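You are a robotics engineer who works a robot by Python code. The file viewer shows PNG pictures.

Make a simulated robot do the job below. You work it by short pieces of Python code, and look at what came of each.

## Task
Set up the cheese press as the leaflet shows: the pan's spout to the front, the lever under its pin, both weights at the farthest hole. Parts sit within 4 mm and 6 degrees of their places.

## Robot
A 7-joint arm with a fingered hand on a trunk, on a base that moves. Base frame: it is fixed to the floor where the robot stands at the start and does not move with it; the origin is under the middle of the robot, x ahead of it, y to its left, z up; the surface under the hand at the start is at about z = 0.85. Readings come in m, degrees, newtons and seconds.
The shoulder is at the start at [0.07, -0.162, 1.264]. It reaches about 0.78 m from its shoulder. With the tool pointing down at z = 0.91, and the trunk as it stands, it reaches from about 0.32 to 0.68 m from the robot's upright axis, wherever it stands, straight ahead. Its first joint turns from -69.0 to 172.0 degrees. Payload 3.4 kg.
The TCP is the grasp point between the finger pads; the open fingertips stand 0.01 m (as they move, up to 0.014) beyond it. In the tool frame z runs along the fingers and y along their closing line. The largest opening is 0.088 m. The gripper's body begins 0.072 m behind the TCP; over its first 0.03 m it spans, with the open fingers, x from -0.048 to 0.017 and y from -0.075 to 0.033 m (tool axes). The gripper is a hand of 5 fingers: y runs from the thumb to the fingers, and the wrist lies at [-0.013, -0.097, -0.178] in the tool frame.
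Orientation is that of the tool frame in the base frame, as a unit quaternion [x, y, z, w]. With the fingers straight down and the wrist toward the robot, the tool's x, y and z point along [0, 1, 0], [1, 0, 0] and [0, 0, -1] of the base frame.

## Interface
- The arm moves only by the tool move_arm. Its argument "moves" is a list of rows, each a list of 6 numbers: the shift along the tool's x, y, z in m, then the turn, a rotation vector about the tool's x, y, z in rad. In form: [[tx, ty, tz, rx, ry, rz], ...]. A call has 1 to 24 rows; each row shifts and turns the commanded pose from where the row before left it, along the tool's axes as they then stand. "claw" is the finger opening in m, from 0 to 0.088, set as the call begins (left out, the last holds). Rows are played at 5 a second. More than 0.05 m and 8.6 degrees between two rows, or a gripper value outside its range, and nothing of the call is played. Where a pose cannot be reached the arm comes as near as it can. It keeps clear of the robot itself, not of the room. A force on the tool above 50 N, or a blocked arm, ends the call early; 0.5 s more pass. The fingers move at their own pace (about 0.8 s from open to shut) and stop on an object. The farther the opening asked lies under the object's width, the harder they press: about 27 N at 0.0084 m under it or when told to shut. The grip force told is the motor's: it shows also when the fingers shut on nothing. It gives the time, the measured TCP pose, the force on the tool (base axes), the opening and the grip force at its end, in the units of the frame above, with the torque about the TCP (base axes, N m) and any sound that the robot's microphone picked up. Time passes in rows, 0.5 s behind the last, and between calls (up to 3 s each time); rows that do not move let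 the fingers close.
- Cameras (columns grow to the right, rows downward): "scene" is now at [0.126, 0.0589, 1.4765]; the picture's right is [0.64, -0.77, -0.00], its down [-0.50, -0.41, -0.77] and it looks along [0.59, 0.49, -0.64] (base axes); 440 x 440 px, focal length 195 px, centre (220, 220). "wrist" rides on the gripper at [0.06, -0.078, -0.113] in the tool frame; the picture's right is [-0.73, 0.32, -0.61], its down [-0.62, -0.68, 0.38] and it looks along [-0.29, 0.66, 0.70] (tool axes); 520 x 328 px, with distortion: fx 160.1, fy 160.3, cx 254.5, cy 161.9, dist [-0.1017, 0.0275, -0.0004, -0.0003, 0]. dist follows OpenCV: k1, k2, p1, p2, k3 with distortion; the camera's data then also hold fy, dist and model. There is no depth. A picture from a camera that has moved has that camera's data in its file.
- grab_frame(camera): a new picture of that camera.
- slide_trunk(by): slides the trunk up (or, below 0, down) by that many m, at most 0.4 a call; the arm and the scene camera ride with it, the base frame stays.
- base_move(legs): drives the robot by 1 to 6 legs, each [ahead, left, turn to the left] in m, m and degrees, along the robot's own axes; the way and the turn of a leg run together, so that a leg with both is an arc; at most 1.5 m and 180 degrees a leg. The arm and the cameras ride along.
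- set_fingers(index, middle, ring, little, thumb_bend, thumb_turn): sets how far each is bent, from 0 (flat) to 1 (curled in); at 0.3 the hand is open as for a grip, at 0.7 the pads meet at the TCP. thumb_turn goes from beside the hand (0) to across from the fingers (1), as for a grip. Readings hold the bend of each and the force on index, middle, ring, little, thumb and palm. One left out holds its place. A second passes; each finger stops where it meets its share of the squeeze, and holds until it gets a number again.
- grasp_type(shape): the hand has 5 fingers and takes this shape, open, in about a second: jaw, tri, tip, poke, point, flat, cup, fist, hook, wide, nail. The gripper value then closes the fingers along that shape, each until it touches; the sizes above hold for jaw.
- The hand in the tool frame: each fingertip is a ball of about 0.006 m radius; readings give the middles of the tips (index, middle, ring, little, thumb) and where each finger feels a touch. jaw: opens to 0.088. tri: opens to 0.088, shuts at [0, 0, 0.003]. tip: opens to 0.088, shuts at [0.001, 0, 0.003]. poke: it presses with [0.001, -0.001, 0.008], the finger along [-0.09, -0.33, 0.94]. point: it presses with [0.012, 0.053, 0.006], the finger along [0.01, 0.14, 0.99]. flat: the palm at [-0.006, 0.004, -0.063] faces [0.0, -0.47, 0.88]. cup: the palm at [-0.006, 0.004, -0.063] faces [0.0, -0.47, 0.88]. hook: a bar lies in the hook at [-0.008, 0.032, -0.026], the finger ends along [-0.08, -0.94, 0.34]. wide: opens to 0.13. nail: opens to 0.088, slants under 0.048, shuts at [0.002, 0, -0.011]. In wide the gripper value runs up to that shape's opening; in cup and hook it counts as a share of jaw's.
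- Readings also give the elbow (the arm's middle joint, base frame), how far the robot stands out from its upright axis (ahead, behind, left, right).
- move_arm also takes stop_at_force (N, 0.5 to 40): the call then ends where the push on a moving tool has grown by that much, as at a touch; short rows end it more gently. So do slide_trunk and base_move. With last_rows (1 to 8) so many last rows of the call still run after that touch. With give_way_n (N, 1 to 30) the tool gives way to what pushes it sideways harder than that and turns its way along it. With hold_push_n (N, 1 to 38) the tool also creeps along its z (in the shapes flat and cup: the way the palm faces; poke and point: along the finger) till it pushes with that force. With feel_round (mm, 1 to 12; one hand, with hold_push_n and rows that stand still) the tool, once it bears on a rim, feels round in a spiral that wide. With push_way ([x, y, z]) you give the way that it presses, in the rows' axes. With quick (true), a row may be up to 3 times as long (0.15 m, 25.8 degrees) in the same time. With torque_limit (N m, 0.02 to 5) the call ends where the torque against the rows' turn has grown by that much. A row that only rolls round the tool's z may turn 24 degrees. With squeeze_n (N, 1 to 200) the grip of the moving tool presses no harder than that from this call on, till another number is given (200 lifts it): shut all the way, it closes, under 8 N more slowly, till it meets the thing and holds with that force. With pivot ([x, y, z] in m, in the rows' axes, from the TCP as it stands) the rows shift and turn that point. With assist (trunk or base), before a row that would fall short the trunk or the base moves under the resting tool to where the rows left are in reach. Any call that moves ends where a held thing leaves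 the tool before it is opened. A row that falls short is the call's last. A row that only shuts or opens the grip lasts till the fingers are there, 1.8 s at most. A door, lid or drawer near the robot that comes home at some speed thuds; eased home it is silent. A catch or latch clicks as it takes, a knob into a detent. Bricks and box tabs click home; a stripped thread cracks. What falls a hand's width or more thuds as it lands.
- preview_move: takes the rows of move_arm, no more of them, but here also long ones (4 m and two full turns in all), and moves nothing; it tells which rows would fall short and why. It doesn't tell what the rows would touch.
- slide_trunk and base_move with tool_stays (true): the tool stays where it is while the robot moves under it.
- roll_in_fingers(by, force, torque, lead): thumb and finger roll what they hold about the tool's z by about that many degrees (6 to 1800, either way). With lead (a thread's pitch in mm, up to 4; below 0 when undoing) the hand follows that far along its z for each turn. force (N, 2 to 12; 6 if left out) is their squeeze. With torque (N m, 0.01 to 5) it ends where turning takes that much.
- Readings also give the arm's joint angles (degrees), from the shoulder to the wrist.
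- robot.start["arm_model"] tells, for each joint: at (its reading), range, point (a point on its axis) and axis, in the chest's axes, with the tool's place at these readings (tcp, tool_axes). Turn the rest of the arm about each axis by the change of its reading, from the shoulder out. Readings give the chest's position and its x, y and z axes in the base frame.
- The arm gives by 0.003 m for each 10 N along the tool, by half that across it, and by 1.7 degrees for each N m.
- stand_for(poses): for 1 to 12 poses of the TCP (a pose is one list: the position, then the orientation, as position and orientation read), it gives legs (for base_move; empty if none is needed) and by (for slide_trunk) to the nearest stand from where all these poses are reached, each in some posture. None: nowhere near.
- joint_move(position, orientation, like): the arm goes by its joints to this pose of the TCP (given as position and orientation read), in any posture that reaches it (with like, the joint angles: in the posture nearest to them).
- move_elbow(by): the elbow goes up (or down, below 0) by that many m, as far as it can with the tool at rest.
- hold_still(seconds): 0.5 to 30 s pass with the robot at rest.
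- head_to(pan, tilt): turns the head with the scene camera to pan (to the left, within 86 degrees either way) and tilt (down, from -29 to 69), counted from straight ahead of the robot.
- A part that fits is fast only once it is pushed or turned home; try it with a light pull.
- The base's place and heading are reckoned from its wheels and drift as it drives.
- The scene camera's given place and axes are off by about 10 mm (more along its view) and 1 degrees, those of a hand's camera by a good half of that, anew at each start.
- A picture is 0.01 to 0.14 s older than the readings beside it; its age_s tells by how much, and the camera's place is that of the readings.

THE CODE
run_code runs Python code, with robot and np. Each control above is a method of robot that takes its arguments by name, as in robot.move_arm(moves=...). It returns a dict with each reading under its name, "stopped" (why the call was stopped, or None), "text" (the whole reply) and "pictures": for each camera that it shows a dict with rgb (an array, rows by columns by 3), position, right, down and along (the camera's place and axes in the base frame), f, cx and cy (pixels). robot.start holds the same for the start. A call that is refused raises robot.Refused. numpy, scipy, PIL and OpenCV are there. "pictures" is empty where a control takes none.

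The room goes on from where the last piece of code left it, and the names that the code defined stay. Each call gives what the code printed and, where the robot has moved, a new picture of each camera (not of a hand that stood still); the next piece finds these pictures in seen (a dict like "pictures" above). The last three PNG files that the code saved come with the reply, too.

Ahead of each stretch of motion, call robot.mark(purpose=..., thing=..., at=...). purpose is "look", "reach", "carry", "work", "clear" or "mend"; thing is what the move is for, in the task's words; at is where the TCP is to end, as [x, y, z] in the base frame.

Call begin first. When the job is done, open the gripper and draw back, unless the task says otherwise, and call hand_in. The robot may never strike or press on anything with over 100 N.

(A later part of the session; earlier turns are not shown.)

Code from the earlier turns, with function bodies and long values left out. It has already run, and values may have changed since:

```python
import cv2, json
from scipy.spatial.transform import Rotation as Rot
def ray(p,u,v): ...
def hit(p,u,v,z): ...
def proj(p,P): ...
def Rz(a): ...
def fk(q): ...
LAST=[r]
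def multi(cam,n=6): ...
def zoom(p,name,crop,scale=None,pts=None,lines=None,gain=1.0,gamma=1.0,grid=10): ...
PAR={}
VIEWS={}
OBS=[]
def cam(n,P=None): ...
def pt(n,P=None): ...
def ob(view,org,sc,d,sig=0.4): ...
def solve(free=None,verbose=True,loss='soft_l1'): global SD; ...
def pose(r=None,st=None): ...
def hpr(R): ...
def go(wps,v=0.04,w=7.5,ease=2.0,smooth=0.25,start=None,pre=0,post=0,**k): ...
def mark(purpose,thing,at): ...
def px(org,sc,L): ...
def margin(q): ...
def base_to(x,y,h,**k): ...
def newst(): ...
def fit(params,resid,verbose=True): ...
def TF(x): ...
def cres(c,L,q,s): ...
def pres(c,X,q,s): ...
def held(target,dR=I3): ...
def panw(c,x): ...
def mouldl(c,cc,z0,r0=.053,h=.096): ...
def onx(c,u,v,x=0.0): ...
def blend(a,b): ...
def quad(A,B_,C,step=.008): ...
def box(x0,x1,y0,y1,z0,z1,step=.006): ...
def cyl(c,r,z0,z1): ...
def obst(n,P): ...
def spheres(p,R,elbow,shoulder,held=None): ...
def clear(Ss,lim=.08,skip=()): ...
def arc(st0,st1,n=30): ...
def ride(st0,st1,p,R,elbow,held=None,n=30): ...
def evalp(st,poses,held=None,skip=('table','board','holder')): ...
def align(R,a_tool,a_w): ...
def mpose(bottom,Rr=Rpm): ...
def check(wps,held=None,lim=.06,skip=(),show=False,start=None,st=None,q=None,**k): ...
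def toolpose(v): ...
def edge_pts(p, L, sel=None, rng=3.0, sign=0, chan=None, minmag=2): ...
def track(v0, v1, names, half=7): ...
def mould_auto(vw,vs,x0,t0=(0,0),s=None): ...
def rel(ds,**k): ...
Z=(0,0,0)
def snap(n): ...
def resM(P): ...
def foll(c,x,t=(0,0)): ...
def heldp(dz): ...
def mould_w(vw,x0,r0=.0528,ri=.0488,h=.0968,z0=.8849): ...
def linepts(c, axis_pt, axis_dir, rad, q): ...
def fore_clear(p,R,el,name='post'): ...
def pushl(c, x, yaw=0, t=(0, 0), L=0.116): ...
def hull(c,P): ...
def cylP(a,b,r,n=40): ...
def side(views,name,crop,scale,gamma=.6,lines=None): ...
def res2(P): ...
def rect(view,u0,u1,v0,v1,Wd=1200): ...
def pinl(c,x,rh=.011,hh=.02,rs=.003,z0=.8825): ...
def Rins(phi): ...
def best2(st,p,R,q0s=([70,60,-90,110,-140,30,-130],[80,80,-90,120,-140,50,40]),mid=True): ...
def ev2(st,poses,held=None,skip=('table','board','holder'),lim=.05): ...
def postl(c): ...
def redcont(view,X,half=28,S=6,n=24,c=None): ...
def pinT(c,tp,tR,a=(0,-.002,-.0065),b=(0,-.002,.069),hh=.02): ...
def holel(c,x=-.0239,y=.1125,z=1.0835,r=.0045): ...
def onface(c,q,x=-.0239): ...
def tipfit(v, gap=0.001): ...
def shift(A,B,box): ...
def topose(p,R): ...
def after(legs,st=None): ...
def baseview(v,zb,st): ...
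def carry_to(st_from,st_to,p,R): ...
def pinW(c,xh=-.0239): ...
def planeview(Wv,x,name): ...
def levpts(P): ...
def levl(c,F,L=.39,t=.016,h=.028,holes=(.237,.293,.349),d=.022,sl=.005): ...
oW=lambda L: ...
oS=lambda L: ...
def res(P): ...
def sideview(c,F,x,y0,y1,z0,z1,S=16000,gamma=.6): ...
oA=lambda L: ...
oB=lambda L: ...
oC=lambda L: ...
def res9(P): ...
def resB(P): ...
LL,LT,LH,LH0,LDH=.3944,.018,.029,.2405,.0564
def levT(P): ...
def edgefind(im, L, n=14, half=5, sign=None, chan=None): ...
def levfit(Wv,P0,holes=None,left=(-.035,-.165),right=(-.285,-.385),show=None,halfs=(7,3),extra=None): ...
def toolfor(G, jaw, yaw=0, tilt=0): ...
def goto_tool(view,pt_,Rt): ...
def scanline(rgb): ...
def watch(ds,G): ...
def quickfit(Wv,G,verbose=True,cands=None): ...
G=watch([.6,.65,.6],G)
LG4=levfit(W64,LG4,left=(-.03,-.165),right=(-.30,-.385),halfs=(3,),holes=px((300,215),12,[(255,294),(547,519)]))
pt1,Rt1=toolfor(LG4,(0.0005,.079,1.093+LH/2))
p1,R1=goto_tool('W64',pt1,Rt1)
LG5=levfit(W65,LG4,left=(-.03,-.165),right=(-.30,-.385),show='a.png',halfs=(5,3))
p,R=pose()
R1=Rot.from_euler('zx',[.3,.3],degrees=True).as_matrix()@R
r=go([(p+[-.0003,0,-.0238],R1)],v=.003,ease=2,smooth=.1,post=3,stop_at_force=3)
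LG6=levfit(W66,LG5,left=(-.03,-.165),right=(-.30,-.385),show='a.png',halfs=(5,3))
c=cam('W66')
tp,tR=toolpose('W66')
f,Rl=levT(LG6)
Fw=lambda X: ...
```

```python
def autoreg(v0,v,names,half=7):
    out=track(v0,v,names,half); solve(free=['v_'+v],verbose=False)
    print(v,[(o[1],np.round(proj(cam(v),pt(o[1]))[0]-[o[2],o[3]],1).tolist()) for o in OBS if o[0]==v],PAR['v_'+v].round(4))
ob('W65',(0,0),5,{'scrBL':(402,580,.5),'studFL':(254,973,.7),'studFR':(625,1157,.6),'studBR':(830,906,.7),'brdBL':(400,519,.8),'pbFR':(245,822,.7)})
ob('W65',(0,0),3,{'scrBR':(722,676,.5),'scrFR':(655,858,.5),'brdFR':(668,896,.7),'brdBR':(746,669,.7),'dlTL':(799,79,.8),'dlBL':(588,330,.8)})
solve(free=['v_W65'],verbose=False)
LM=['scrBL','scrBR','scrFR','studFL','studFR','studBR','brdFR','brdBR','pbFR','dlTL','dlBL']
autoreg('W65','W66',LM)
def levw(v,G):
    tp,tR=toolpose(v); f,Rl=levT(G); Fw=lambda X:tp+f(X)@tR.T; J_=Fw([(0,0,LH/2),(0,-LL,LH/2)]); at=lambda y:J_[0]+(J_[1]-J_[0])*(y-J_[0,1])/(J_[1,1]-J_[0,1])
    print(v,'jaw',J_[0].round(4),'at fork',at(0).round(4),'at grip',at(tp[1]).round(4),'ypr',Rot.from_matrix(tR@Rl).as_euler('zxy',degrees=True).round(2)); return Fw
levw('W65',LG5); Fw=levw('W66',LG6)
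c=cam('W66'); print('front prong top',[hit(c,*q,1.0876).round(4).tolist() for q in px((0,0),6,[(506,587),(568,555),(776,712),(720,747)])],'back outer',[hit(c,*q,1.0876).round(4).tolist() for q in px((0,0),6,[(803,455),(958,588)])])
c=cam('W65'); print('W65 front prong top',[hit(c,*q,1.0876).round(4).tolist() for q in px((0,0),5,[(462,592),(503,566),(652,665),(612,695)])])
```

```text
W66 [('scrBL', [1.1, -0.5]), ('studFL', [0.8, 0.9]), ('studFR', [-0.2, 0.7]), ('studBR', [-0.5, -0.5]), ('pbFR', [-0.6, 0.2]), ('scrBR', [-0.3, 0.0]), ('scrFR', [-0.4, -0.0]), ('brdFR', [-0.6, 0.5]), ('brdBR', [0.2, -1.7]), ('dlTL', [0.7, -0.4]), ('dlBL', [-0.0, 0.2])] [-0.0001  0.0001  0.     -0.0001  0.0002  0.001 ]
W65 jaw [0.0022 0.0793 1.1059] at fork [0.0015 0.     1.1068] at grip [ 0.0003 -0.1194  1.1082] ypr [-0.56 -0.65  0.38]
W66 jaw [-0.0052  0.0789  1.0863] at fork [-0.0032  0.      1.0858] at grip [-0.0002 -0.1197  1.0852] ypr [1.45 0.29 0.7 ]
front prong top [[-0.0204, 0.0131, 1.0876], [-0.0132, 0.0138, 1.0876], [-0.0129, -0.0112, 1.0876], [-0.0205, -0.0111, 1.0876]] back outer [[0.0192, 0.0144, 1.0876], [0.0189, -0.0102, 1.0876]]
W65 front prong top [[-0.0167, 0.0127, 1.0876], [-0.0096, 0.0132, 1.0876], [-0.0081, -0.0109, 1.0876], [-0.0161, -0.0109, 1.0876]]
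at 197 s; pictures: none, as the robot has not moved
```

```python
for d in (.6,.65):
    r=robot.hold_still(seconds=d); LAST[0]=r; Wv=multi('wrist',3); print(r['time'],r['finger forces'],r.get('mean force'),end=' ')
    G=levfit(Wv,LG6,left=(-.03,-.165),right=(-.30,-.385),halfs=(6,3))
```

```text
197.1 [7.0, 4.0, 0.0, 0.1, 10.9, 0.0] [-0.18, -0.42, -1.47] lever in tool c [ 0.0015 -0.0025  0.0066] a [2.47 1.64 2.36] jaw [ 0.1985 -0.0108  0.0006] rms [0.4, 0.3, 0.3]
197.8 [7.2, 3.6, 0.0, 0.0, 10.9, 0.0] [0.43, 0.27, -1.28] lever in tool c [ 0.0014 -0.0025  0.0066] a [1.63 1.38 2.04] jaw [ 0.1985 -0.0079  0.0017] rms [0.4, 0.2, 1.3]
at 198 s; pictures: scene, wrist
```

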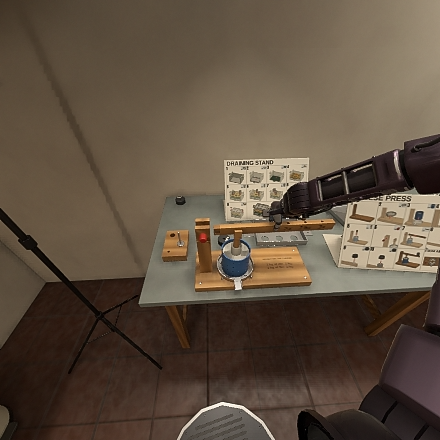

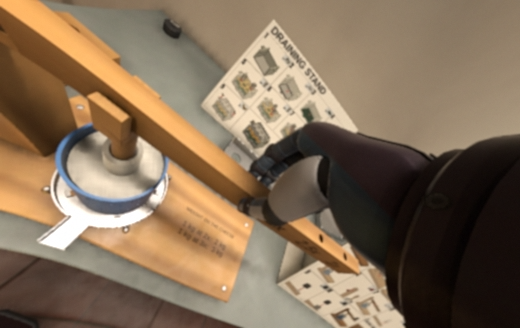

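```python
r=rel([(0,0,-.001)]*3+[Z]*6,squeeze_n=7); print(r['mean force'])
snap(67); autoreg('W66','W67',LM)
LG7=levfit(W67,LG6,left=(-.03,-.165),right=(-.30,-.385),halfs=(6,3),show='a.png'); Fw=levw('W67',LG7)
for d in (.6,.65):
    r=robot.hold_still(seconds=d); LAST[0]=r; Wv=multi('wrist',3); print(r['time'],r['finger forces'],r.get('mean force'),end=' ')
    G=levfit(Wv,LG7,left=(-.03,-.165),right=(-.30,-.385),halfs=(6,3))
```

```text
stopped: None | time 199.7 | position [0.5354, 0.0776, 1.0874] | force [-0.1, 0.1, -1.2] | wrist_torque [0.02, -0.01, 0.01] | width 0.0106 | grip_force 7.2 | finger forces [4.7, 2.2, 0.0, 0.0, 6.8, 0.0] | joint angles [-48.7, 133.4, 18.7, 107.1, -125.5, 34.3, -88.9] | elbow [0.2456, 0.0232, 1.4284] | robot x, y, heading [0.0247, 0.4231, -4.8] | trunk travel left (down, up) [-0.79, 0.15]
   extra: {'mean force': [0.09, -0.16, -1.2], 'touch': [[0.0079, 0.0073, 0.004], [-0.0081, 0.0079, 0.0043], None, None, [0.0007, -0.011, 0.003]], "joints allow a turn about the tool's z of": [70.0, -30.0]}
  at [ 0.0026 -0.1178  1.0874] head/pitch/roll [-0.9  1.6 -1.5]
[0.09, -0.16, -1.2]
W67 [('scrBL', [1.3, -0.7]), ('studFL', [0.7, 0.8]), ('studFR', [-0.1, 0.9]), ('studBR', [-0.4, 0.0]), ('pbFR', [-0.8, 0.4]), ('scrBR', [-0.2, 0.1]), ('scrFR', [-0.2, 0.1]), ('brdFR', [-0.4, 0.9]), ('brdBR', [0.8, -2.1]), ('dlTL', [1.0, -0.5]), ('dlBL', [0.1, 0.1])] [ 0.0004  0.0006 -0.0003 -0.001   0.0012  0.0003]
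lever in tool c [ 0.0014 -0.0027  0.0071] a [2.15 3.82 3.32] jaw [ 0.1981 -0.0094 -0.0064] rms [0.2, 0.2, 0.8]
a.png origin 0 0 scale 3
W67 jaw [-0.0042  0.0795  1.0888] at fork [-0.0027  0.      1.0854] at grip [-0.0005 -0.1188  1.0803] ypr [1.14 2.41 1.66]
200.3 [4.7, 2.1, 0.1, 0.0, 6.6, 0.0] [0.26, -0.25, -1.91] lever in tool c [ 0.0012 -0.0032  0.0062] a [2.13 3.85 3.06] jaw [ 0.1978 -0.0099 -0.0074] rms [1.3, 0.2, 0.4]
201.0 [4.7, 2.1, 0.1, 0.1, 6.7, 0.1] [0.31, 0.44, -1.35] lever in tool c [ 0.0011 -0.0032  0.0063] a [2.15 3.88 3.  ] jaw [ 0.1977 -0.0099 -0.0074] rms [1.3, 0.2, 0.4]
at 201 s; pictures: scene, wrist, a.png
```

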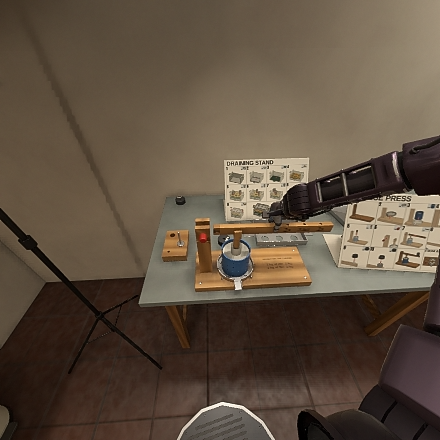

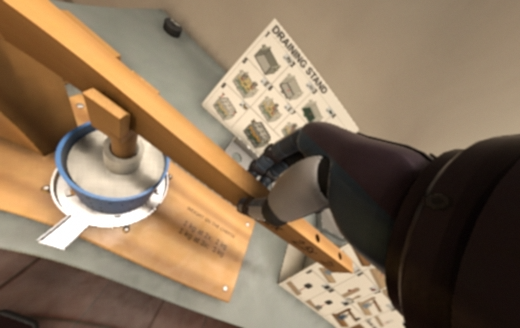

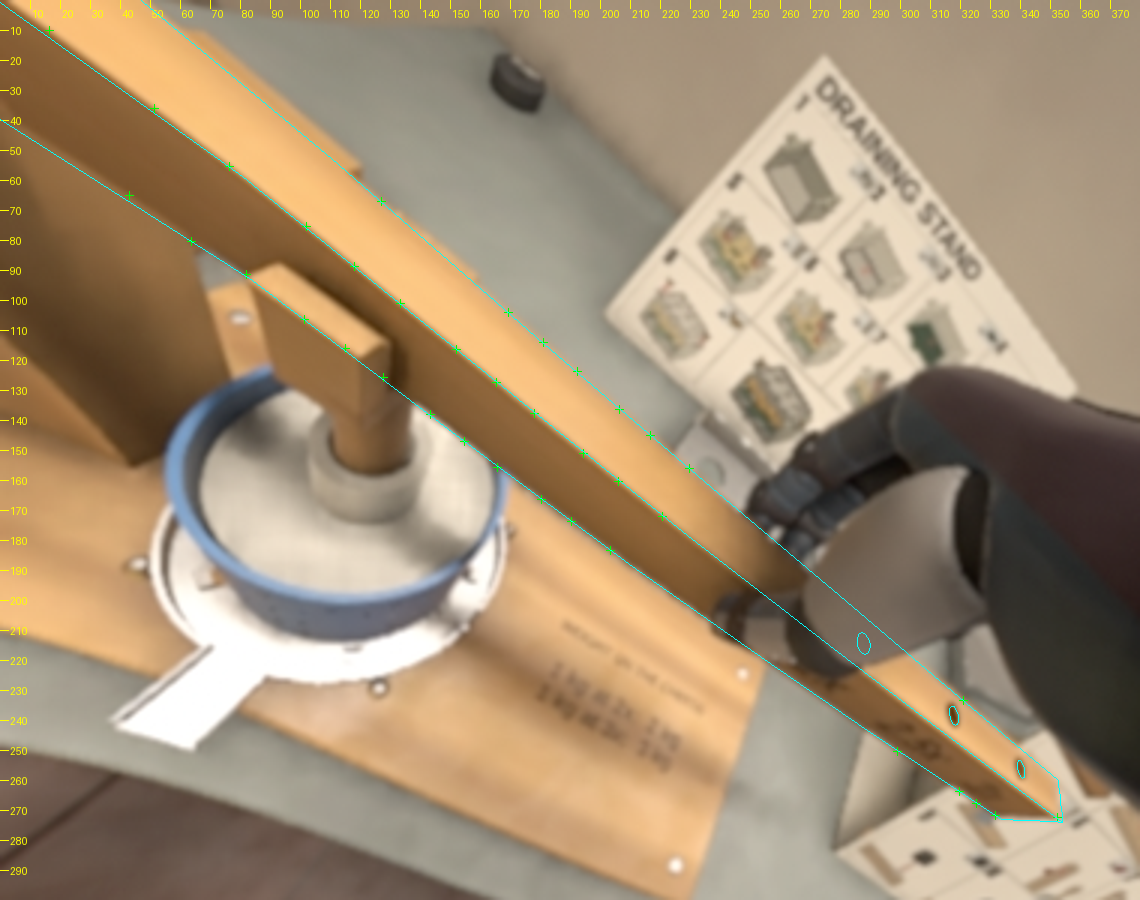

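```python
snap(68); autoreg('W67','W68',LM)
autoreg('S62','S68',['scrFL','scrFR','scrBR','brdFL','brdFR','brdBR','ptFL','ptBL','ptBR','ptFR','dlTL','clBL','peg'],half=5)
def levW(P):
    Rl=Rot.from_euler('zxy',P['a'],degrees=True).as_matrix(); return lambda X:(np.atleast_2d(X)-[0,0,LH/2])@Rl.T+P['j']
def jointfit(vW,vS,P0,show=True,ymax=-.012):
    cw,cs=cam(vW),cam(vS); E=[((LT/2,LH),np.array([1,0,-1.])),((-LT/2,LH),np.array([1,1,.5])),((-LT/2,0),np.array([0,.5,1.]))]; P=dict(P0)
    for half in (4,2.5):
        F=levW(P); dy=P['j'][1]-.0795; obs=[]
        for i,((x,z),ch) in enumerate(E):
            segs=[(-.03-dy,-.058-dy,4),(-.11-dy,-.168,6)] if i!=1 else [(-.03,-.168,12)]
            q=[edgefind(cw['rgb'],proj(cw,F(np.linspace((x,a,z),(x,b,z),30))),n=n,half=half,chan=ch) for a,b,n in segs+[(-.30,-.385,6)] if a>b]
            obs.append((cw,x,z,np.vstack([a for a in q if len(a)]),.4))
            q=[edgefind(cs['rgb'],proj(cs,F(np.linspace((x,a,z),(x,b,z),30))),n=n,half=1.8,chan=ch) for a,b,n in ((-.03-dy,-.055-dy,4),(-.11-dy,-.16,5),(-.25,-.38,5)) if a>b]
            obs.append((cs,x,z,np.vstack([a for a in q if len(a)]),.5))
        def res(Q):
            F=levW(Q); return [cres(c,F(np.linspace((x,0,z),(x,-LL,z),60)),o,s) for c,x,z,o,s in obs]
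        P=fit({'j':(P0['j'],[.005,.0003,.005]),'a':(P0['a'],3.)},res,verbose=False)
    F=levW(P); J_=F([(0,0,LH/2),(0,-LL,LH/2)]); at=lambda y:J_[0]+(J_[1]-J_[0])*(y-J_[0,1])/(J_[1,1]-J_[0,1])
    print('jaw',P['j'].round(4),'fork',at(0).round(4),'ypr',P['a'].round(2),'rms',[round(float(np.sqrt(np.mean(np.square(a)))),1) for a in res(P)])
    if show:
        zoom(cs,'c.png',(190,210,290,250),scale=13,gamma=.8,pts=np.vstack([o[3] for o in obs[1::2]]),lines=levl(cs,F,LL,LT,LH,holes=[LH0])+postl(cs)[:2]+pinW(cs))
        zoom(cw,'a.png',(0,0,380,300),scale=3,gamma=.8,pts=np.vstack([o[3] for o in obs[0::2]]),lines=levl(cw,F,LL,LT,LH,holes=[LH0+k*LDH for k in range(3)]))
    return P
PJ=jointfit('W68','S68',{'j':np.array([-.004,.0795,1.0885]),'a':np.array([1.1,2.4,1.5])})
```

```text
W68 [('scrBL', [1.2, -0.9]), ('studFL', [0.8, 0.8]), ('studFR', [-0.2, 1.2]), ('studBR', [-0.3, -0.1]), ('pbFR', [-0.7, 0.5]), ('scrBR', [-0.1, 0.1]), ('scrFR', [-0.3, 0.1]), ('brdFR', [-0.5, 1.0]), ('brdBR', [0.9, -2.1]), ('dlTL', [1.1, -0.6]), ('dlBL', [-0.0, 0.3])] [ 0.0005  0.0006 -0.0003 -0.0009  0.0013  0.0004]
S68 [('scrFL', [-0.0, 0.0]), ('scrFR', [0.2, -0.0]), ('scrBR', [-0.2, -0.2]), ('brdFL', [-0.1, -0.1]), ('brdFR', [0.4, -0.0]), ('brdBR', [-0.4, 0.3]), ('ptFL', [-0.5, -0.1]), ('ptBL', [0.0, 0.4]), ('ptBR', [-0.1, 0.3]), ('ptFR', [0.4, -0.4]), ('dlTL', [0.7, 0.2]), ('clBL', [-0.4, -0.3]), ('peg', [-0.1, 0.1])] [-0.     -0.      0.0001  0.0001 -0.0004 -0.0001]
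jaw [-0.0044  0.0795  1.0889] fork [-0.0028  0.      1.0854] ypr [1.22 2.51 2.03] rms [0.7, 0.2, 0.4, 0.6, 0.9, 0.6]
c.png origin 190 210 scale 13
a.png origin 0 0 scale 3
at 201 s; pictures: c.png, a.png
```

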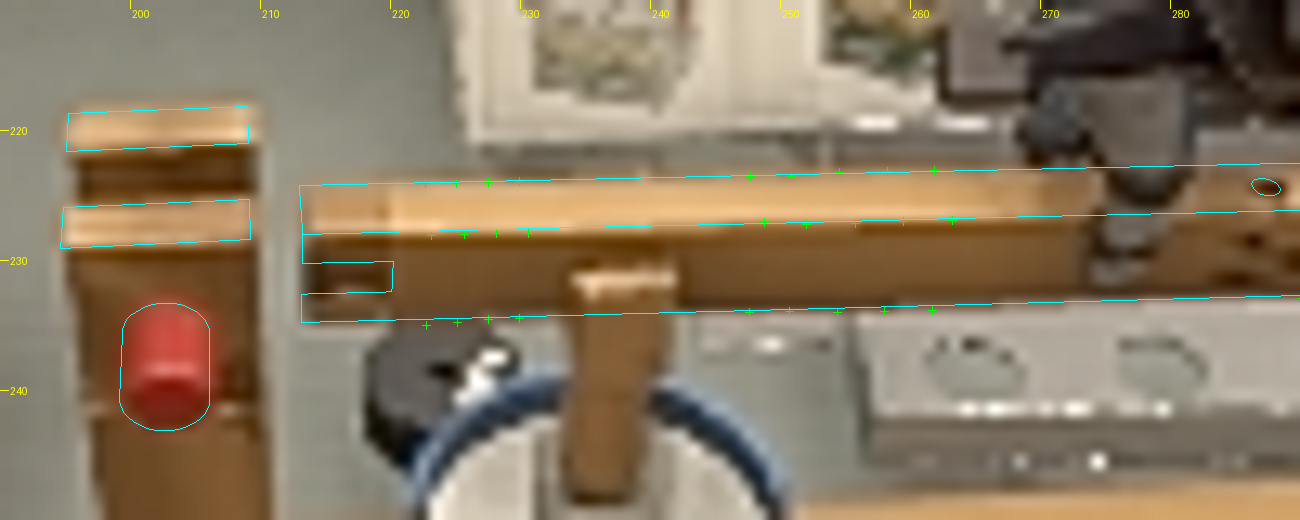

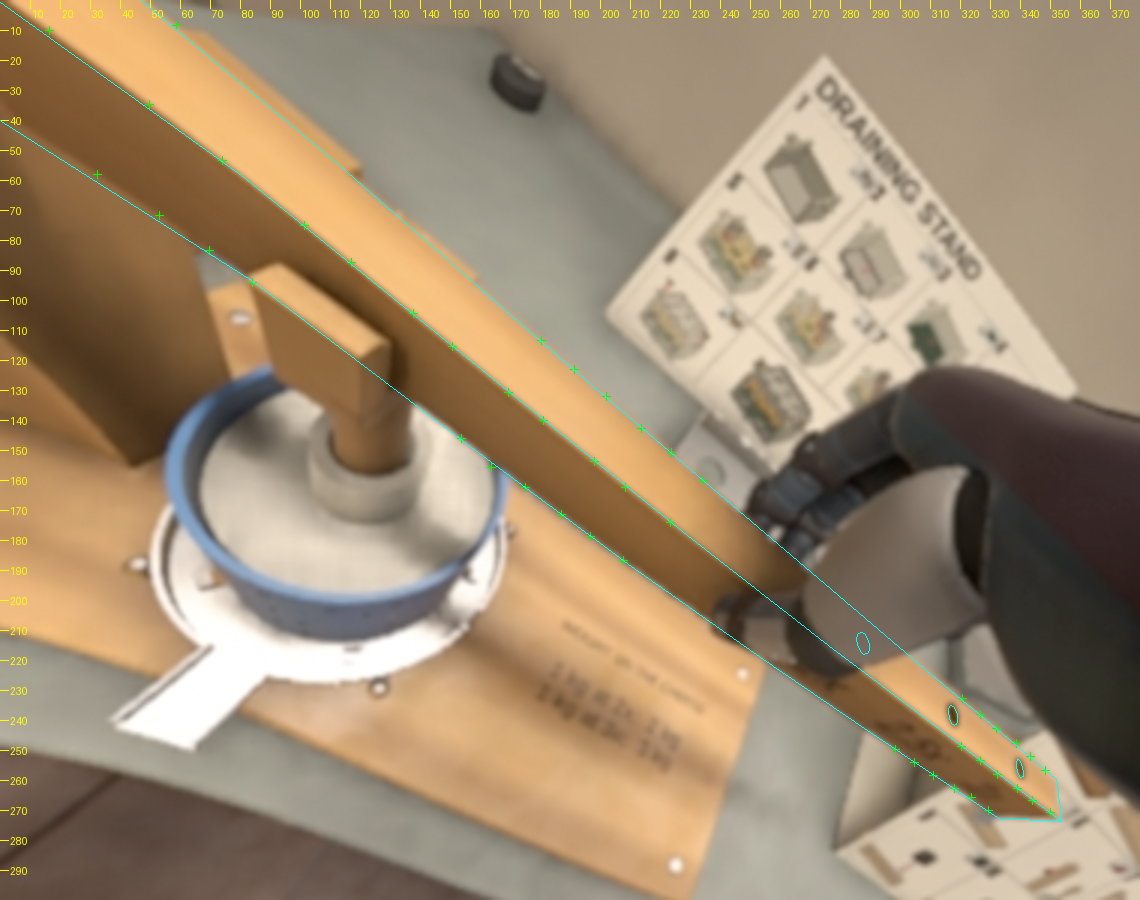

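```python
def steer(vW,P,j,a):
    # rigid move of the hand that takes the lever from pose P to (j,a)
    tp,tR=toolpose(vW); p,R=pose()
    dR=Rot.from_euler('zxy',a,degrees=True).as_matrix()@Rot.from_euler('zxy',P['a'],degrees=True).as_matrix().T
    return p+(np.array(j)+dR@(tp-P['j'])-tp),dR@R
p1,R1=steer('W68',PJ,(0.0,.085,1.0840),(0,-1.1,.3)); print(p1-pose()[0],hpr(R1))
r=go([(p1,R1)],w=.7,v=.003,ease=2,smooth=.1,post=3,stop_at_force=3); print(r.get('mean force'))
snap(69); autoreg('W68','W69',LM); autoreg('S68','S69',['scrFL','scrFR','scrBR','brdFL','brdFR','brdBR','ptFL','ptBL','ptBR','ptFR','dlTL','clBL','peg'],half=5)
PJ2=jointfit('W69','S69',{'j':np.array([0,.085,1.084]),'a':np.array([0,-1.1,.3])})
c=cam('W69'); zoom(W69,'b.png',(0,0,200,200),scale=6,gamma=.7,lines=postl(c))
```

```text
[0.0002 0.0057 0.0078] [-1.9  3.4 -5.1]
stopped: None | time 203.4 | position [0.5357, 0.0815, 1.0952] | force [0.3, -1.1, -1.3] | wrist_torque [-0.02, 0.0, 0.01] | width 0.0108 | grip_force 6.8 | finger forces [5.2, 1.8, 0.0, 0.1, 7.0, 0.1] | joint angles [-48.5, 135.3, 19.9, 109.0, -128.2, 39.8, -85.3] | elbow [0.2502, 0.0301, 1.4335] | robot x, y, heading [0.0247, 0.4231, -4.8] | trunk travel left (down, up) [-0.79, 0.15]
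   extra: {'mean force': [0.19, 0.45, -1.51], 'touch': [[0.0067, 0.0067, 0.0032], [-0.0079, 0.0079, 0.0043], None, None, [0.0009, -0.0114, 0.0034]], "joints allow a turn about the tool's z of": [60.0, -80.0]}
  at [ 0.0018 -0.114   1.0952] head/pitch/roll [-2.   3.4 -4.6]
[0.19, 0.45, -1.51]
W69 [('scrBL', [0.6, -0.7]), ('studFL', [-0.3, 0.8]), ('studFR', [0.0, 0.8]), ('studBR', [-0.6, -5.0]), ('pbFR', [-0.0, 0.5]), ('scrBR', [0.4, -0.1]), ('scrFR', [-0.4, 0.0]), ('brdFR', [0.2, 0.7]), ('brdBR', [1.1, -2.0]), ('dlTL', [0.9, -0.3]), ('dlBL', [-0.1, -0.0])] [ 0.0005 -0.0001 -0.0005  0.0004  0.0009  0.0003]
S69 [('scrFL', [-0.0, 0.0]), ('scrFR', [0.2, -0.0]), ('scrBR', [-0.2, -0.2]), ('brdFL', [-0.1, -0.1]), ('brdFR', [0.2, 0.0]), ('brdBR', [-0.4, 0.3]), ('ptFL', [-0.5, -0.1]), ('ptBL', [0.0, 0.4]), ('ptBR', [-0.1, 0.3]), ('ptFR', [0.9, -0.4]), ('dlTL', [0.7, 0.2]), ('clBL', [-0.3, -0.3]), ('peg', [-0.1, 0.1])] [ 0.     -0.      0.0001  0.     -0.0001 -0.    ]
jaw [0.0012 0.085  1.0819] fork [0.0004 0.     1.0845] ypr [-0.48 -1.8  -0.4 ] rms [0.8, 0.7, 0.4, 0.5, 0.3, 0.5]
c.png origin 190 210 scale 13
a.png origin 0 0 scale 3
b.png origin 0 0 scale 6
at 203 s; pictures: scene, wrist, c.png, a.png, b.png
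```

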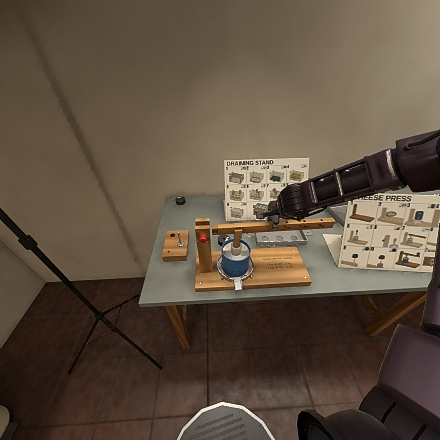

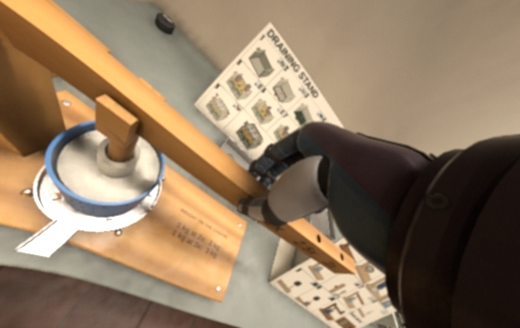

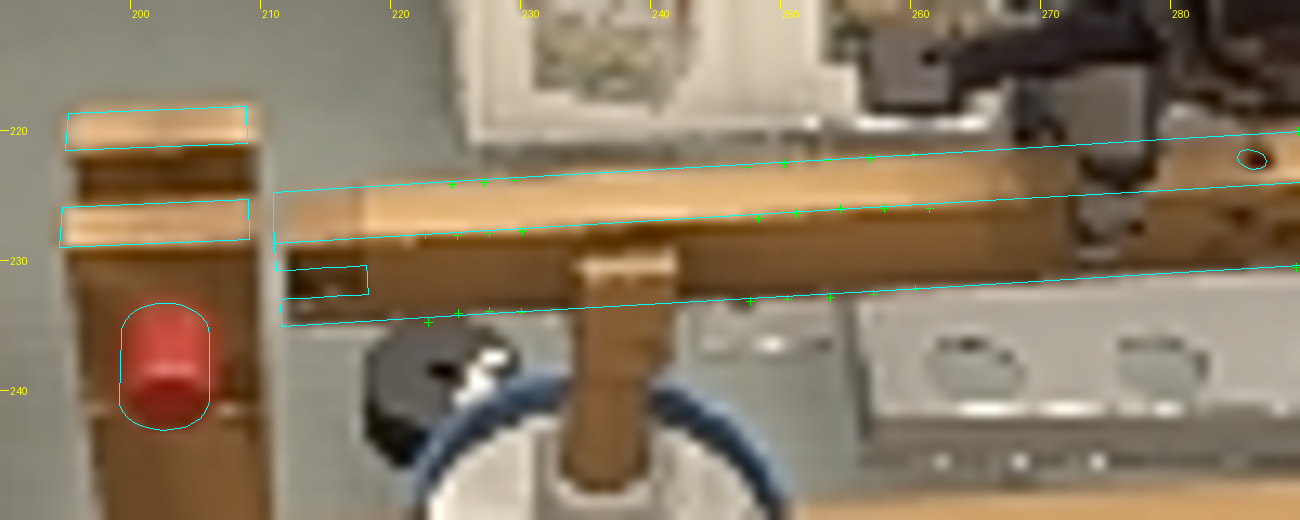

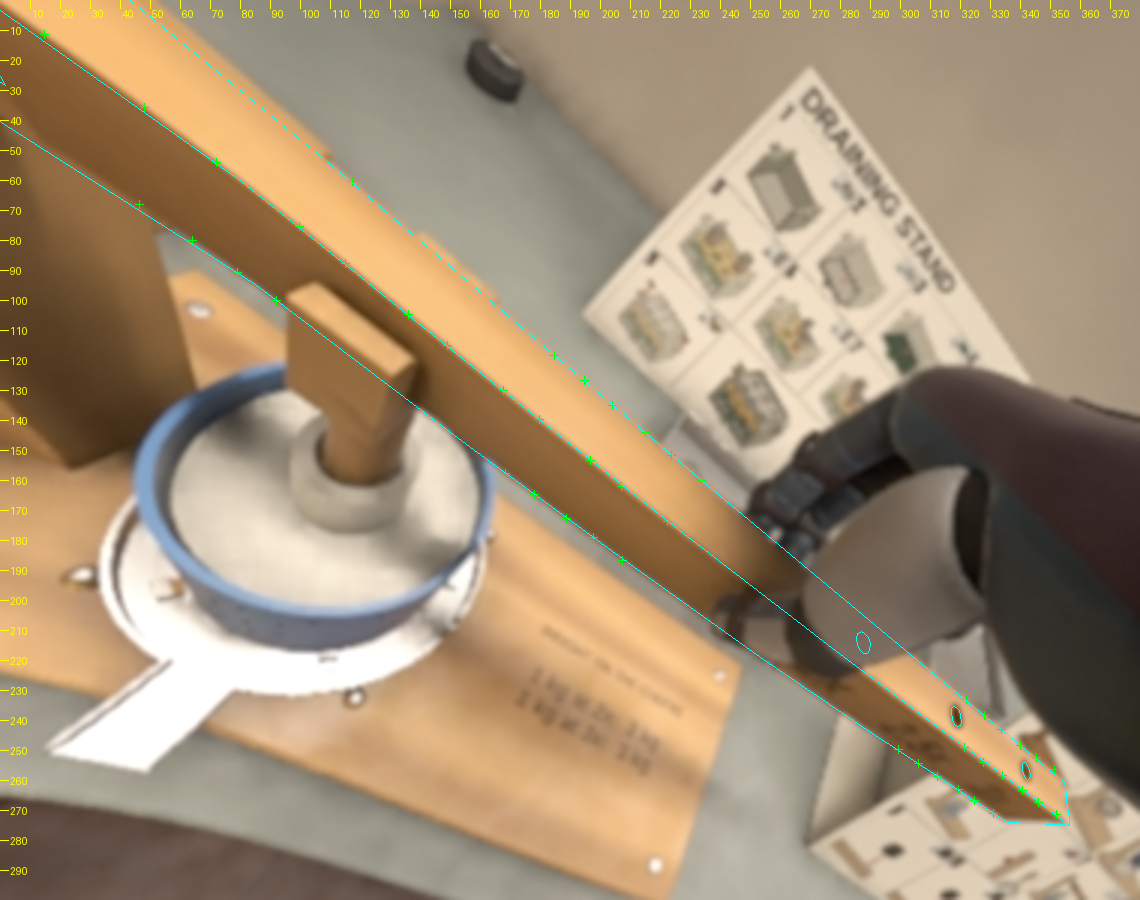

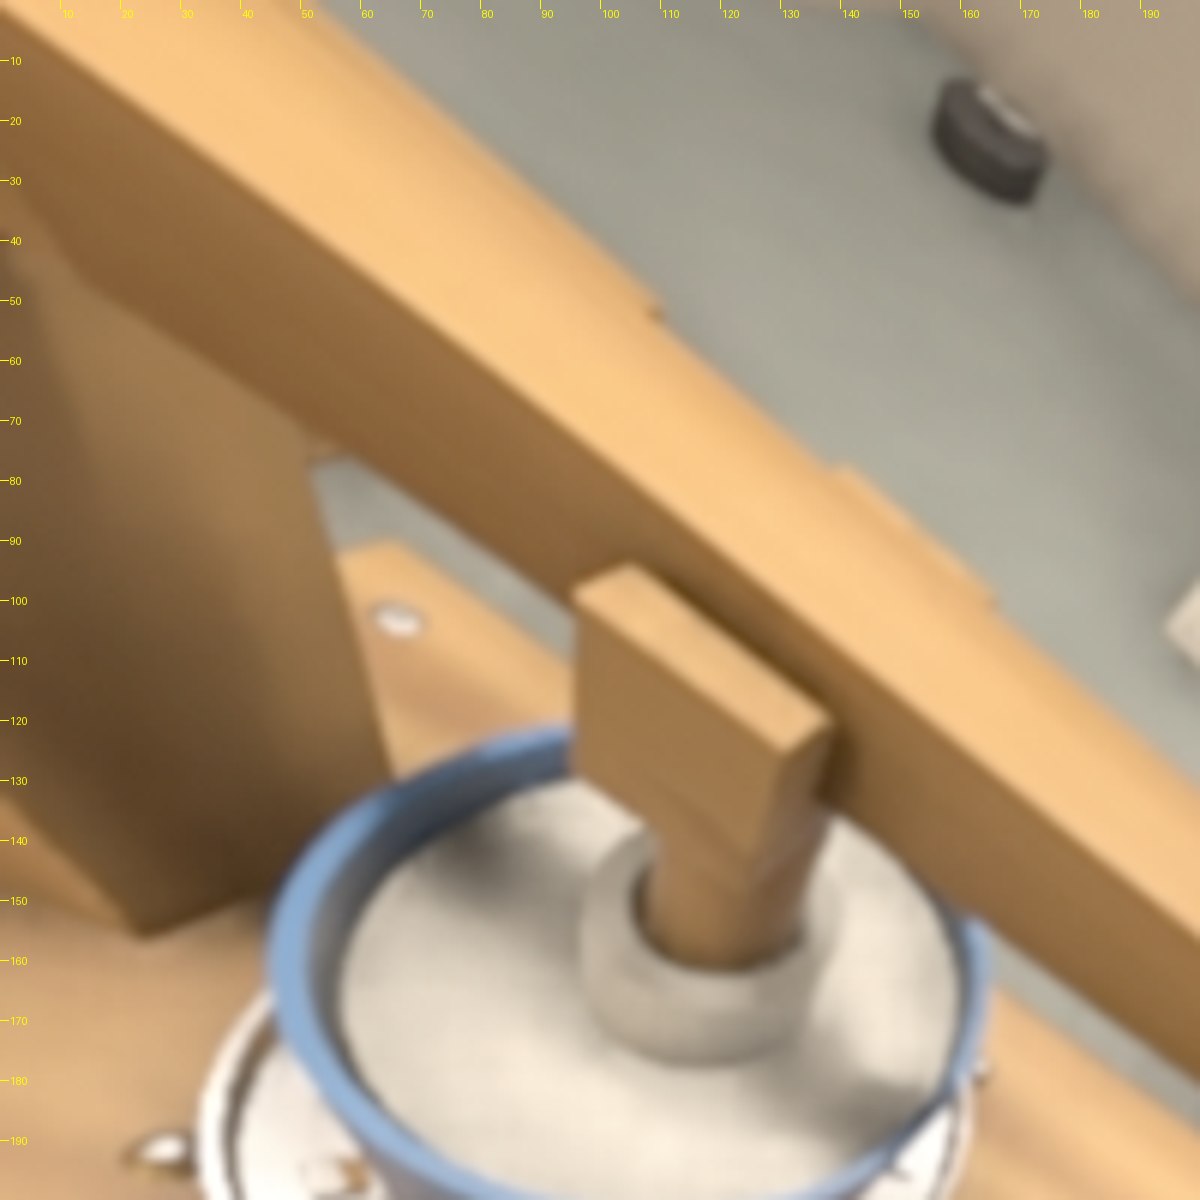

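```python
print({n:pt(n).round(4).tolist() for n in ('pbFR','pbBR','pbFL','psFR','psBR','piFR','piBR','ptFR','ptBR')})
for v in ('W65','W68','W69'):
    c=cam(v); out=[]
    for x,zs in((pt('pbBR')[0],(.93,1.0)),(pt('pbFR')[0],(.885,.96))):
        Lq=proj(c,np.linspace((x,pt('pbFR')[1],zs[0]),(x,pt('pbFR')[1],zs[1]),30)); q=edgefind(c['rgb'],Lq,n=7,half=4,chan=np.array([1,1,1.]))
        xs=[]
        for a in q:
            d=ray(c,*a); d=d[1] if isinstance(d,tuple) else d; X=c['position']+d*(pt('pbFR')[1]-c['position'][1])/d[1]; xs.append((round(X[2],3),round((X[0]-x)*1000,1)))
        out.append(xs)
    print(v,[[(float(a),float(b)) for a,b in xs] for xs in out])
```

```text
{'pbFR': [-0.0227, 0.0913, 0.8787], 'pbBR': [0.0227, 0.0913, 0.8787], 'pbFL': [-0.0227, 0.1345, 0.8787], 'psFR': [-0.0227, 0.0913, 1.0543], 'psBR': [0.0227, 0.0913, 1.0543], 'piFR': [-0.0098, 0.0901, 1.1131], 'piBR': [0.0096, 0.0901, 1.1131], 'ptFR': [-0.0239, 0.0901, 1.1131], 'ptBR': [0.0237, 0.0901, 1.1131]}
W65 [[(0.932, 1.0), (0.942, 1.2), (0.954, 1.4), (0.964, 1.3), (0.976, 1.5), (0.985, 1.4), (0.998, 1.3)], [(0.887, -0.8), (0.898, -0.2), (0.911, 0.0), (0.921, -0.0), (0.934, -0.2), (0.944, -0.2), (0.957, -0.3)]]
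W68 [[(0.932, 1.1), (0.942, 1.3), (0.954, 1.5), (0.964, 1.6), (0.976, 1.5), (0.986, 1.8), (0.998, 1.7)], [(0.887, -0.4), (0.898, 0.2), (0.911, 0.2), (0.921, 0.2), (0.934, 0.1), (0.944, 0.0), (0.957, -0.0)]]
W69 [[(0.932, 1.0), (0.942, 1.0), (0.954, 1.1), (0.964, 1.1), (0.976, 1.0), (0.986, 1.1), (0.998, 1.2)], [(0.886, -1.1), (0.898, -0.1), (0.911, -0.1), (0.921, -0.4), (0.934, -0.4)]]
at 203 s; pictures: none, as the robot has not moved
```

```python
mark("work","lever",(.0015,-.070,1.095))
r=rel([(-.0005,.001,.0006),(0,.0015,0),(0,.0015,0),(0,.0015,0),(0,.0015,0),(0,.002,0)]+[(0,.003,0)]*13,stop_at_force=2.5); print(r['touch'])
snap(70)
zoom(S70,'c.png',(190,210,290,260),scale=13,gamma=.8)
zoom(W70,'b.png',(0,0,200,200),scale=6,gamma=.7,lines=postl(cam('W70')))
```

```text
stopped: stopped in row 7: the force on the tool changed by as much as was asked; the commanded pose now lies on the row's line, as far along as the tool got | time 205.4 | position [0.5382, 0.0874, 1.0949] | force [-0.7, -1.1, -1.4] | wrist_torque [-0.01, -0.01, 0.0] | width 0.0109 | grip_force 6.9 | finger forces [5.2, 1.8, 0.1, 0.0, 6.9, 0.0] | joint angles [-49.1, 136.1, 20.6, 109.2, -128.2, 40.4, -84.3] | elbow [0.2573, 0.0331, 1.4353] | robot x, y, heading [0.0247, 0.4231, -4.8] | trunk travel left (down, up) [-0.792, 0.148]
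   extra: {'touch': [[0.0068, 0.007, 0.0029], [-0.0083, 0.0081, 0.0035], None, None, [-0.0001, -0.0117, 0.003]], "joints allow a turn about the tool's z of": [60.0, -80.0], 'stopped in row 7': "the force on the tool changed by as much as was asked; the commanded pose now lies on the row's line, as far along as the tool got"}
  at [ 0.0026 -0.1076  1.0949] head/pitch/roll [-2.   3.4 -4.6]
[[0.0068, 0.007, 0.0029], [-0.0083, 0.0081, 0.0035], None, None, [-0.0001, -0.0117, 0.003]]
c.png origin 190 210 scale 13
b.png origin 0 0 scale 6
at 205 s; pictures: scene, wrist, c.png, b.png
```

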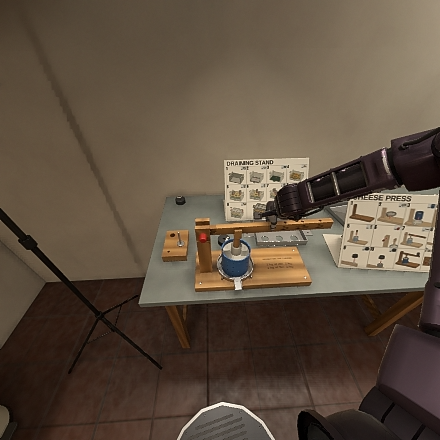

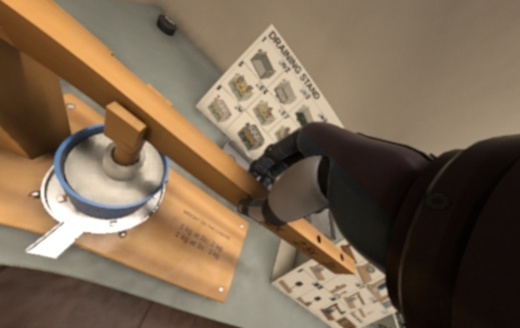

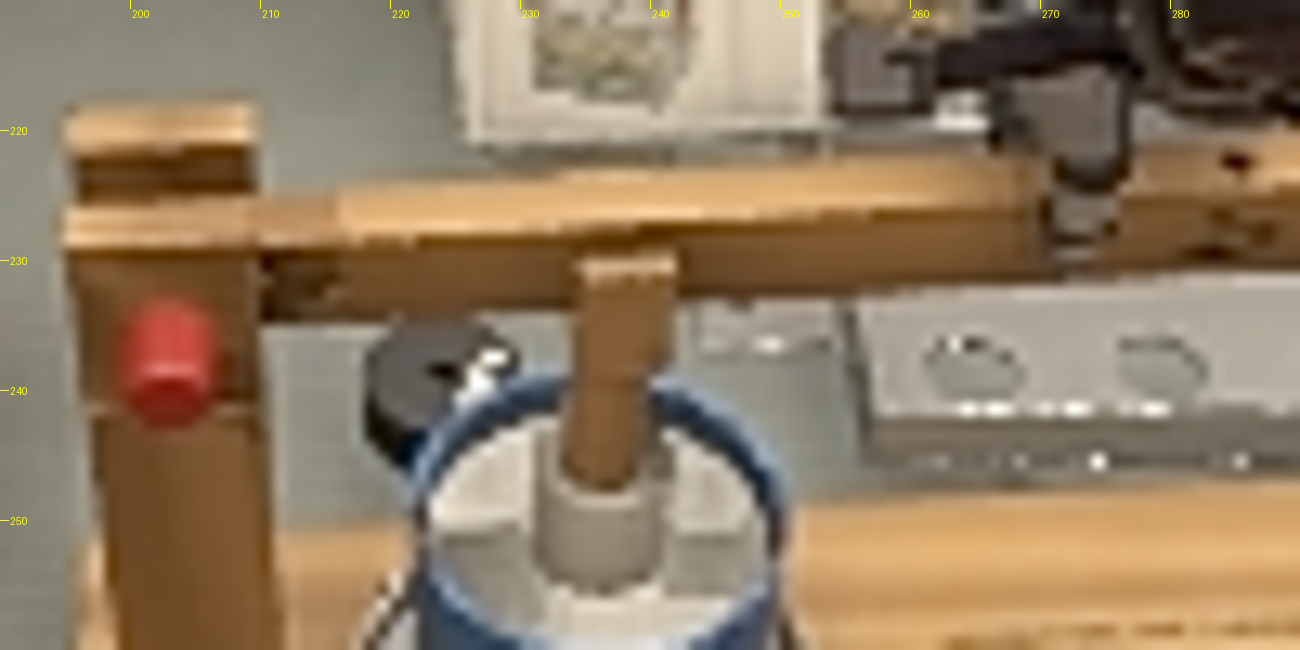

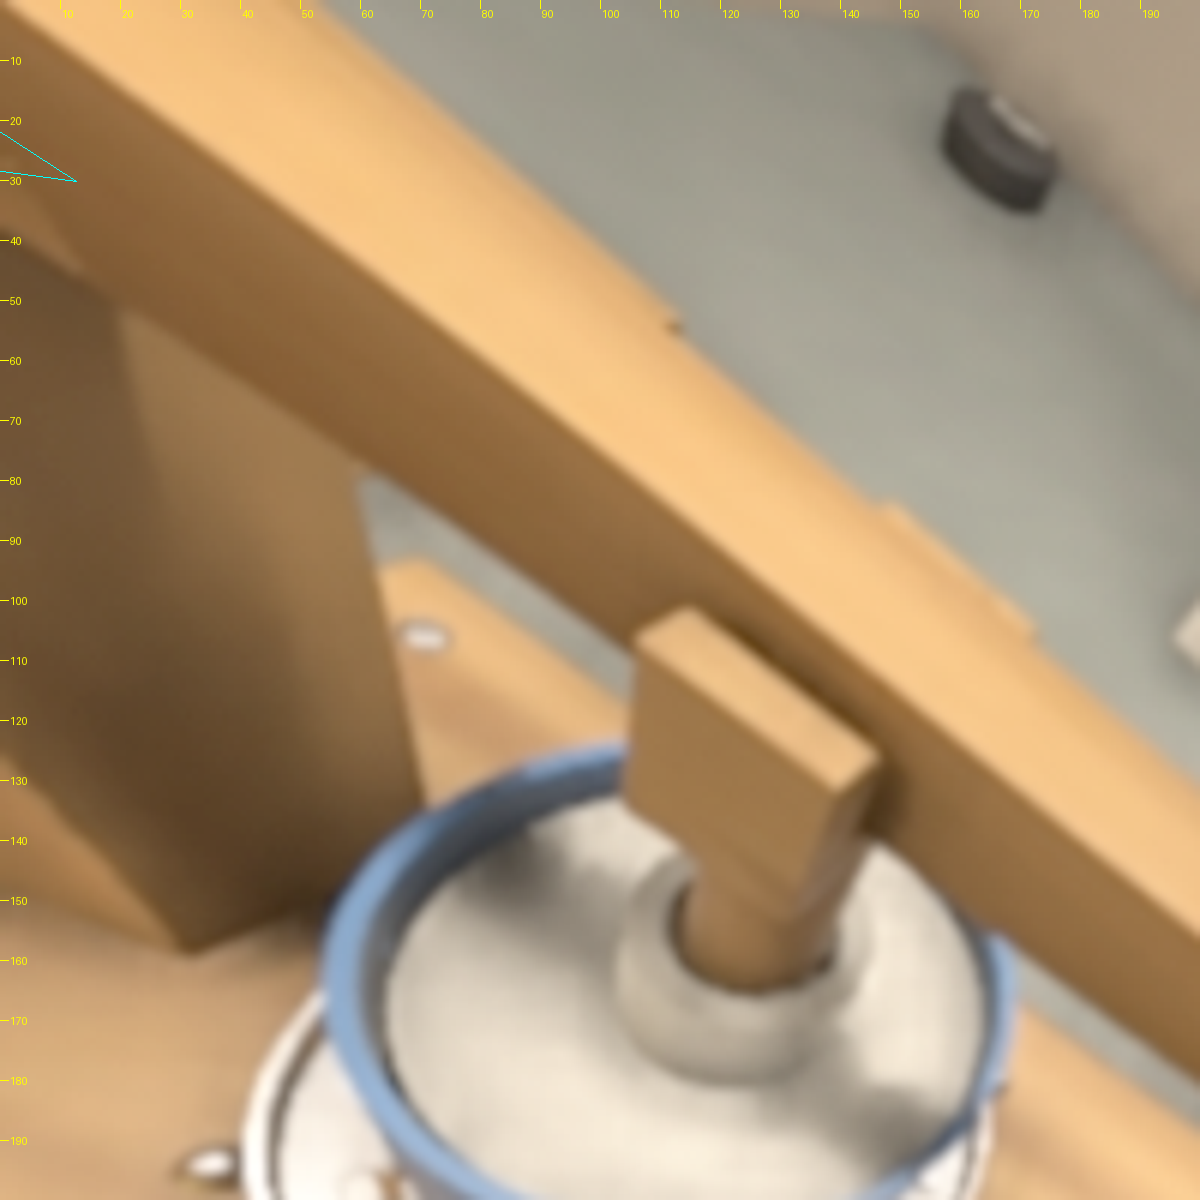

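```python
LM=['scrBL','scrBR','scrFR','studFL','studFR','brdFR','pbFR','dlTL','dlBL']; LS=['scrFL','scrFR','scrBR','brdFL','brdFR','brdBR','ptFL','ptBL','ptBR','dlTL','clBL','peg']
autoreg('W69','W70',LM); autoreg('S69','S70',LS,half=5)
PJ3=jointfit('W70','S70',{'j':np.array([0.001,.0905,1.082]),'a':np.array([-.5,-1.8,-.4])},show=False)
def postref(v):
    c=cam(v); out=[]
    for x,zs in((pt('pbBR')[0],(.93,.99)),(pt('pbFR')[0],(.898,.94))):
        Lq=proj(c,np.linspace((x,pt('pbFR')[1],zs[0]),(x,pt('pbFR')[1],zs[1]),30)); q=edgefind(c['rgb'],Lq,n=7,half=4,chan=np.array([1,1,1.])); xs=[]
        for a in q:
            d=ray(c,*a); d=d[1] if isinstance(d,tuple) else d; X=c['position']+d*(pt('pbFR')[1]-c['position'][1])/d[1]; xs.append(X[0]-x)
        out.append(np.median(xs))
    return np.round(out,4)
print('post',postref('W70'))
for v in('W69','W70'):
    G=levfit(VIEWS[v][0],LG7,left=(-.03,-.165),right=(-.30,-.385),halfs=(6,3)); levw(v,G)
c=cam('W70'); print('front prong top',[hit(c,*q,1.0876).round(4).tolist() for q in px((0,0),6,[(634,636),(691,605),(882,757),(836,795)])],'back outer',[hit(c,*q,1.0876).round(4).tolist() for q in px((0,0),6,[(897,500),(1040,625)])])
```

```text
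W70 [('scrBL', [0.1, -0.5]), ('studFL', [0.1, 0.7]), ('studFR', [-0.1, 0.7]), ('pbFR', [0.2, 0.5]), ('scrBR', [0.2, 0.1]), ('scrFR', [-0.5, -0.0]), ('brdFR', [-0.2, 0.8]), ('dlTL', [1.5, -0.2]), ('dlBL', [0.3, -0.1])] [ 0.0002  0.0011 -0.0005 -0.0017  0.0004  0.0002]
S70 [('scrFL', [-0.0, 0.0]), ('scrFR', [0.3, -0.0]), ('scrBR', [-0.2, -0.2]), ('brdFL', [-0.1, -0.1]), ('brdFR', [0.2, 0.0]), ('brdBR', [-0.3, 0.0]), ('ptFL', [-0.4, -0.1]), ('ptBL', [0.1, 0.4]), ('ptBR', [-0.0, 0.3]), ('dlTL', [0.7, 0.1]), ('clBL', [-0.3, -0.3]), ('peg', [-0.1, 0.0])] [-0.      0.      0.0001 -0.     -0.0002 -0.0002]
jaw [0.0014 0.0905 1.0817] fork [0.0006 0.     1.0844] ypr [-0.46 -1.69  0.12] rms [0.9, 0.5, 0.3, 0.7, 0.4, 0.7]
post [ 0.0008 -0.0005]
lever in tool c [ 0.001  -0.0036  0.0056] a [2.3  3.8  2.38] jaw [ 0.1976 -0.011  -0.0077] rms [2.2, 0.3, 1.1]
W69 jaw [-0.0019  0.0841  1.0866] at fork [-0.0017  0.      1.0879] at grip [-0.0015 -0.1138  1.0896] ypr [ 0.12 -0.86 -1.13]
lever in tool c [ 0.0005 -0.0041  0.0049] a [2.43 4.34 2.25] jaw [ 0.197  -0.0119 -0.0103] rms [2.3, 0.3, 0.5]
W70 jaw [-0.003   0.0904  1.0888] at fork [-0.0025  0.      1.0894] at grip [-0.0019 -0.1071  1.0902] ypr [ 0.33 -0.42 -1.15]
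front prong top [[-0.0162, 0.0139, 1.0876], [-0.0089, 0.014, 1.0876], [-0.0087, -0.0103, 1.0876], [-0.0163, -0.0105, 1.0876]] back outer [[0.0234, 0.0142, 1.0876], [0.0238, -0.0089, 1.0876]]
at 205 s; pictures: none, as the robot has not moved
```

```python
def topedge(Wv,cols=(10,30,50,70,200)):
    # row of the lever's near top edge in some columns
    out=[]
    for u in cols:
        v0=int(8+.74*u); v=Wv['rgb'][max(0,v0-14):v0+18,u-1:u+2].astype(float).mean(1); g=-np.gradient(cv2.GaussianBlur((v[:,0]+v[:,1])[None],(0,0),1.0)[0]); j=g.argmax(); w=np.clip(g[max(0,j-3):j+4],0,None)
        out.append(round(max(0,v0-14)+(w*np.arange(max(0,j-3),j+4)[:len(w)]).sum()/w.sum(),2))
    return out
print(topedge(W69),topedge(W70))
mark("mend","lever",(.0005,-.070,1.095))
p,R=pose()
r=go([(p+[0,-.0015,0],None),(p+[-.0011,-.0015,.0004],Rz(.25)@R)],v=.001,ease=1,smooth=.05,post=2)
snap(71); autoreg('W70','W71',LM); autoreg('S70','S71',LS,half=5); print(topedge(W71),postref('W71'))
PJ4=jointfit('W71','S71',{'j':np.array([0.0,.089,1.082]),'a':np.array([-.2,-1.8,-.4])},show=False)
zoom(W71,'b.png',(0,0,200,200),scale=6,gamma=.7)
```

```text
[np.float64(7.87), np.float64(22.15), np.float64(37.02), np.float64(52.12), np.float64(155.94)] [np.float64(6.85), np.float64(21.22), np.float64(36.09), np.float64(51.26), np.float64(155.74)]
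stopped: None | time 206.7 | position [0.5364, 0.0864, 1.0961] | force [0.4, 0.6, -1.7] | wrist_torque [0.0, 0.0, -0.01] | width 0.0109 | grip_force 6.5 | finger forces [5.2, 1.7, 0.0, 0.0, 6.8, 0.1] | joint angles [-48.5, 135.8, 20.4, 109.6, -128.1, 40.4, -84.6] | elbow [0.2541, 0.0294, 1.438] | robot x, y, heading [0.0247, 0.4232, -4.8] | trunk travel left (down, up) [-0.792, 0.148]
   extra: {'mean force': [-0.16, 0.12, -1.19], 'touch': [[0.0075, 0.0072, 0.0027], [-0.0086, 0.0071, 0.0039], None, None, [0.0011, -0.0109, 0.0029]], "joints allow a turn about the tool's z of": [60.0, -80.0]}
  at [ 0.0011 -0.1091  1.0961] head/pitch/roll [-1.9  3.4 -4.6]
W71 [('scrBL', [-0.0, -0.8]), ('studFL', [0.3, 0.3]), ('studFR', [-0.2, 0.4]), ('pbFR', [0.1, 0.1]), ('scrBR', [0.1, -0.0]), ('scrFR', [-0.3, -0.2]), ('brdFR', [0.1, 0.4]), ('dlTL', [0.9, -0.4]), ('dlBL', [0.1, -0.2])] [ 0.0002 -0.0002 -0.0003  0.0006  0.0004  0.001 ]
S71 [('scrFL', [-0.0, -0.0]), ('scrFR', [0.3, 0.0]), ('scrBR', [-0.1, -0.2]), ('brdFL', [-0.1, -0.1]), ('brdFR', [0.2, 0.0]), ('brdBR', [-0.5, 0.0]), ('ptFL', [-0.4, -0.1]), ('ptBL', [0.1, 0.4]), ('ptBR', [-0.0, 0.3]), ('dlTL', [0.7, 0.1]), ('clBL', [-0.3, -0.2]), ('peg', [-0.1, 0.0])] [-0.      0.      0.0001 -0.     -0.0001 -0.0001]
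[np.float64(8.06), np.float64(22.66), np.float64(37.18), np.float64(52.31), np.float64(156.13)] [ 0.0008 -0.0007]
jaw [0.0009 0.089  1.0814] fork [-0.0005  0.      1.0851] ypr [-0.88 -2.4  -0.59] rms [0.7, 0.2, 0.5, 0.3, 0.5, 0.4]
b.png origin 0 0 scale 6
at 207 s; pictures: scene, wrist, b.png
```

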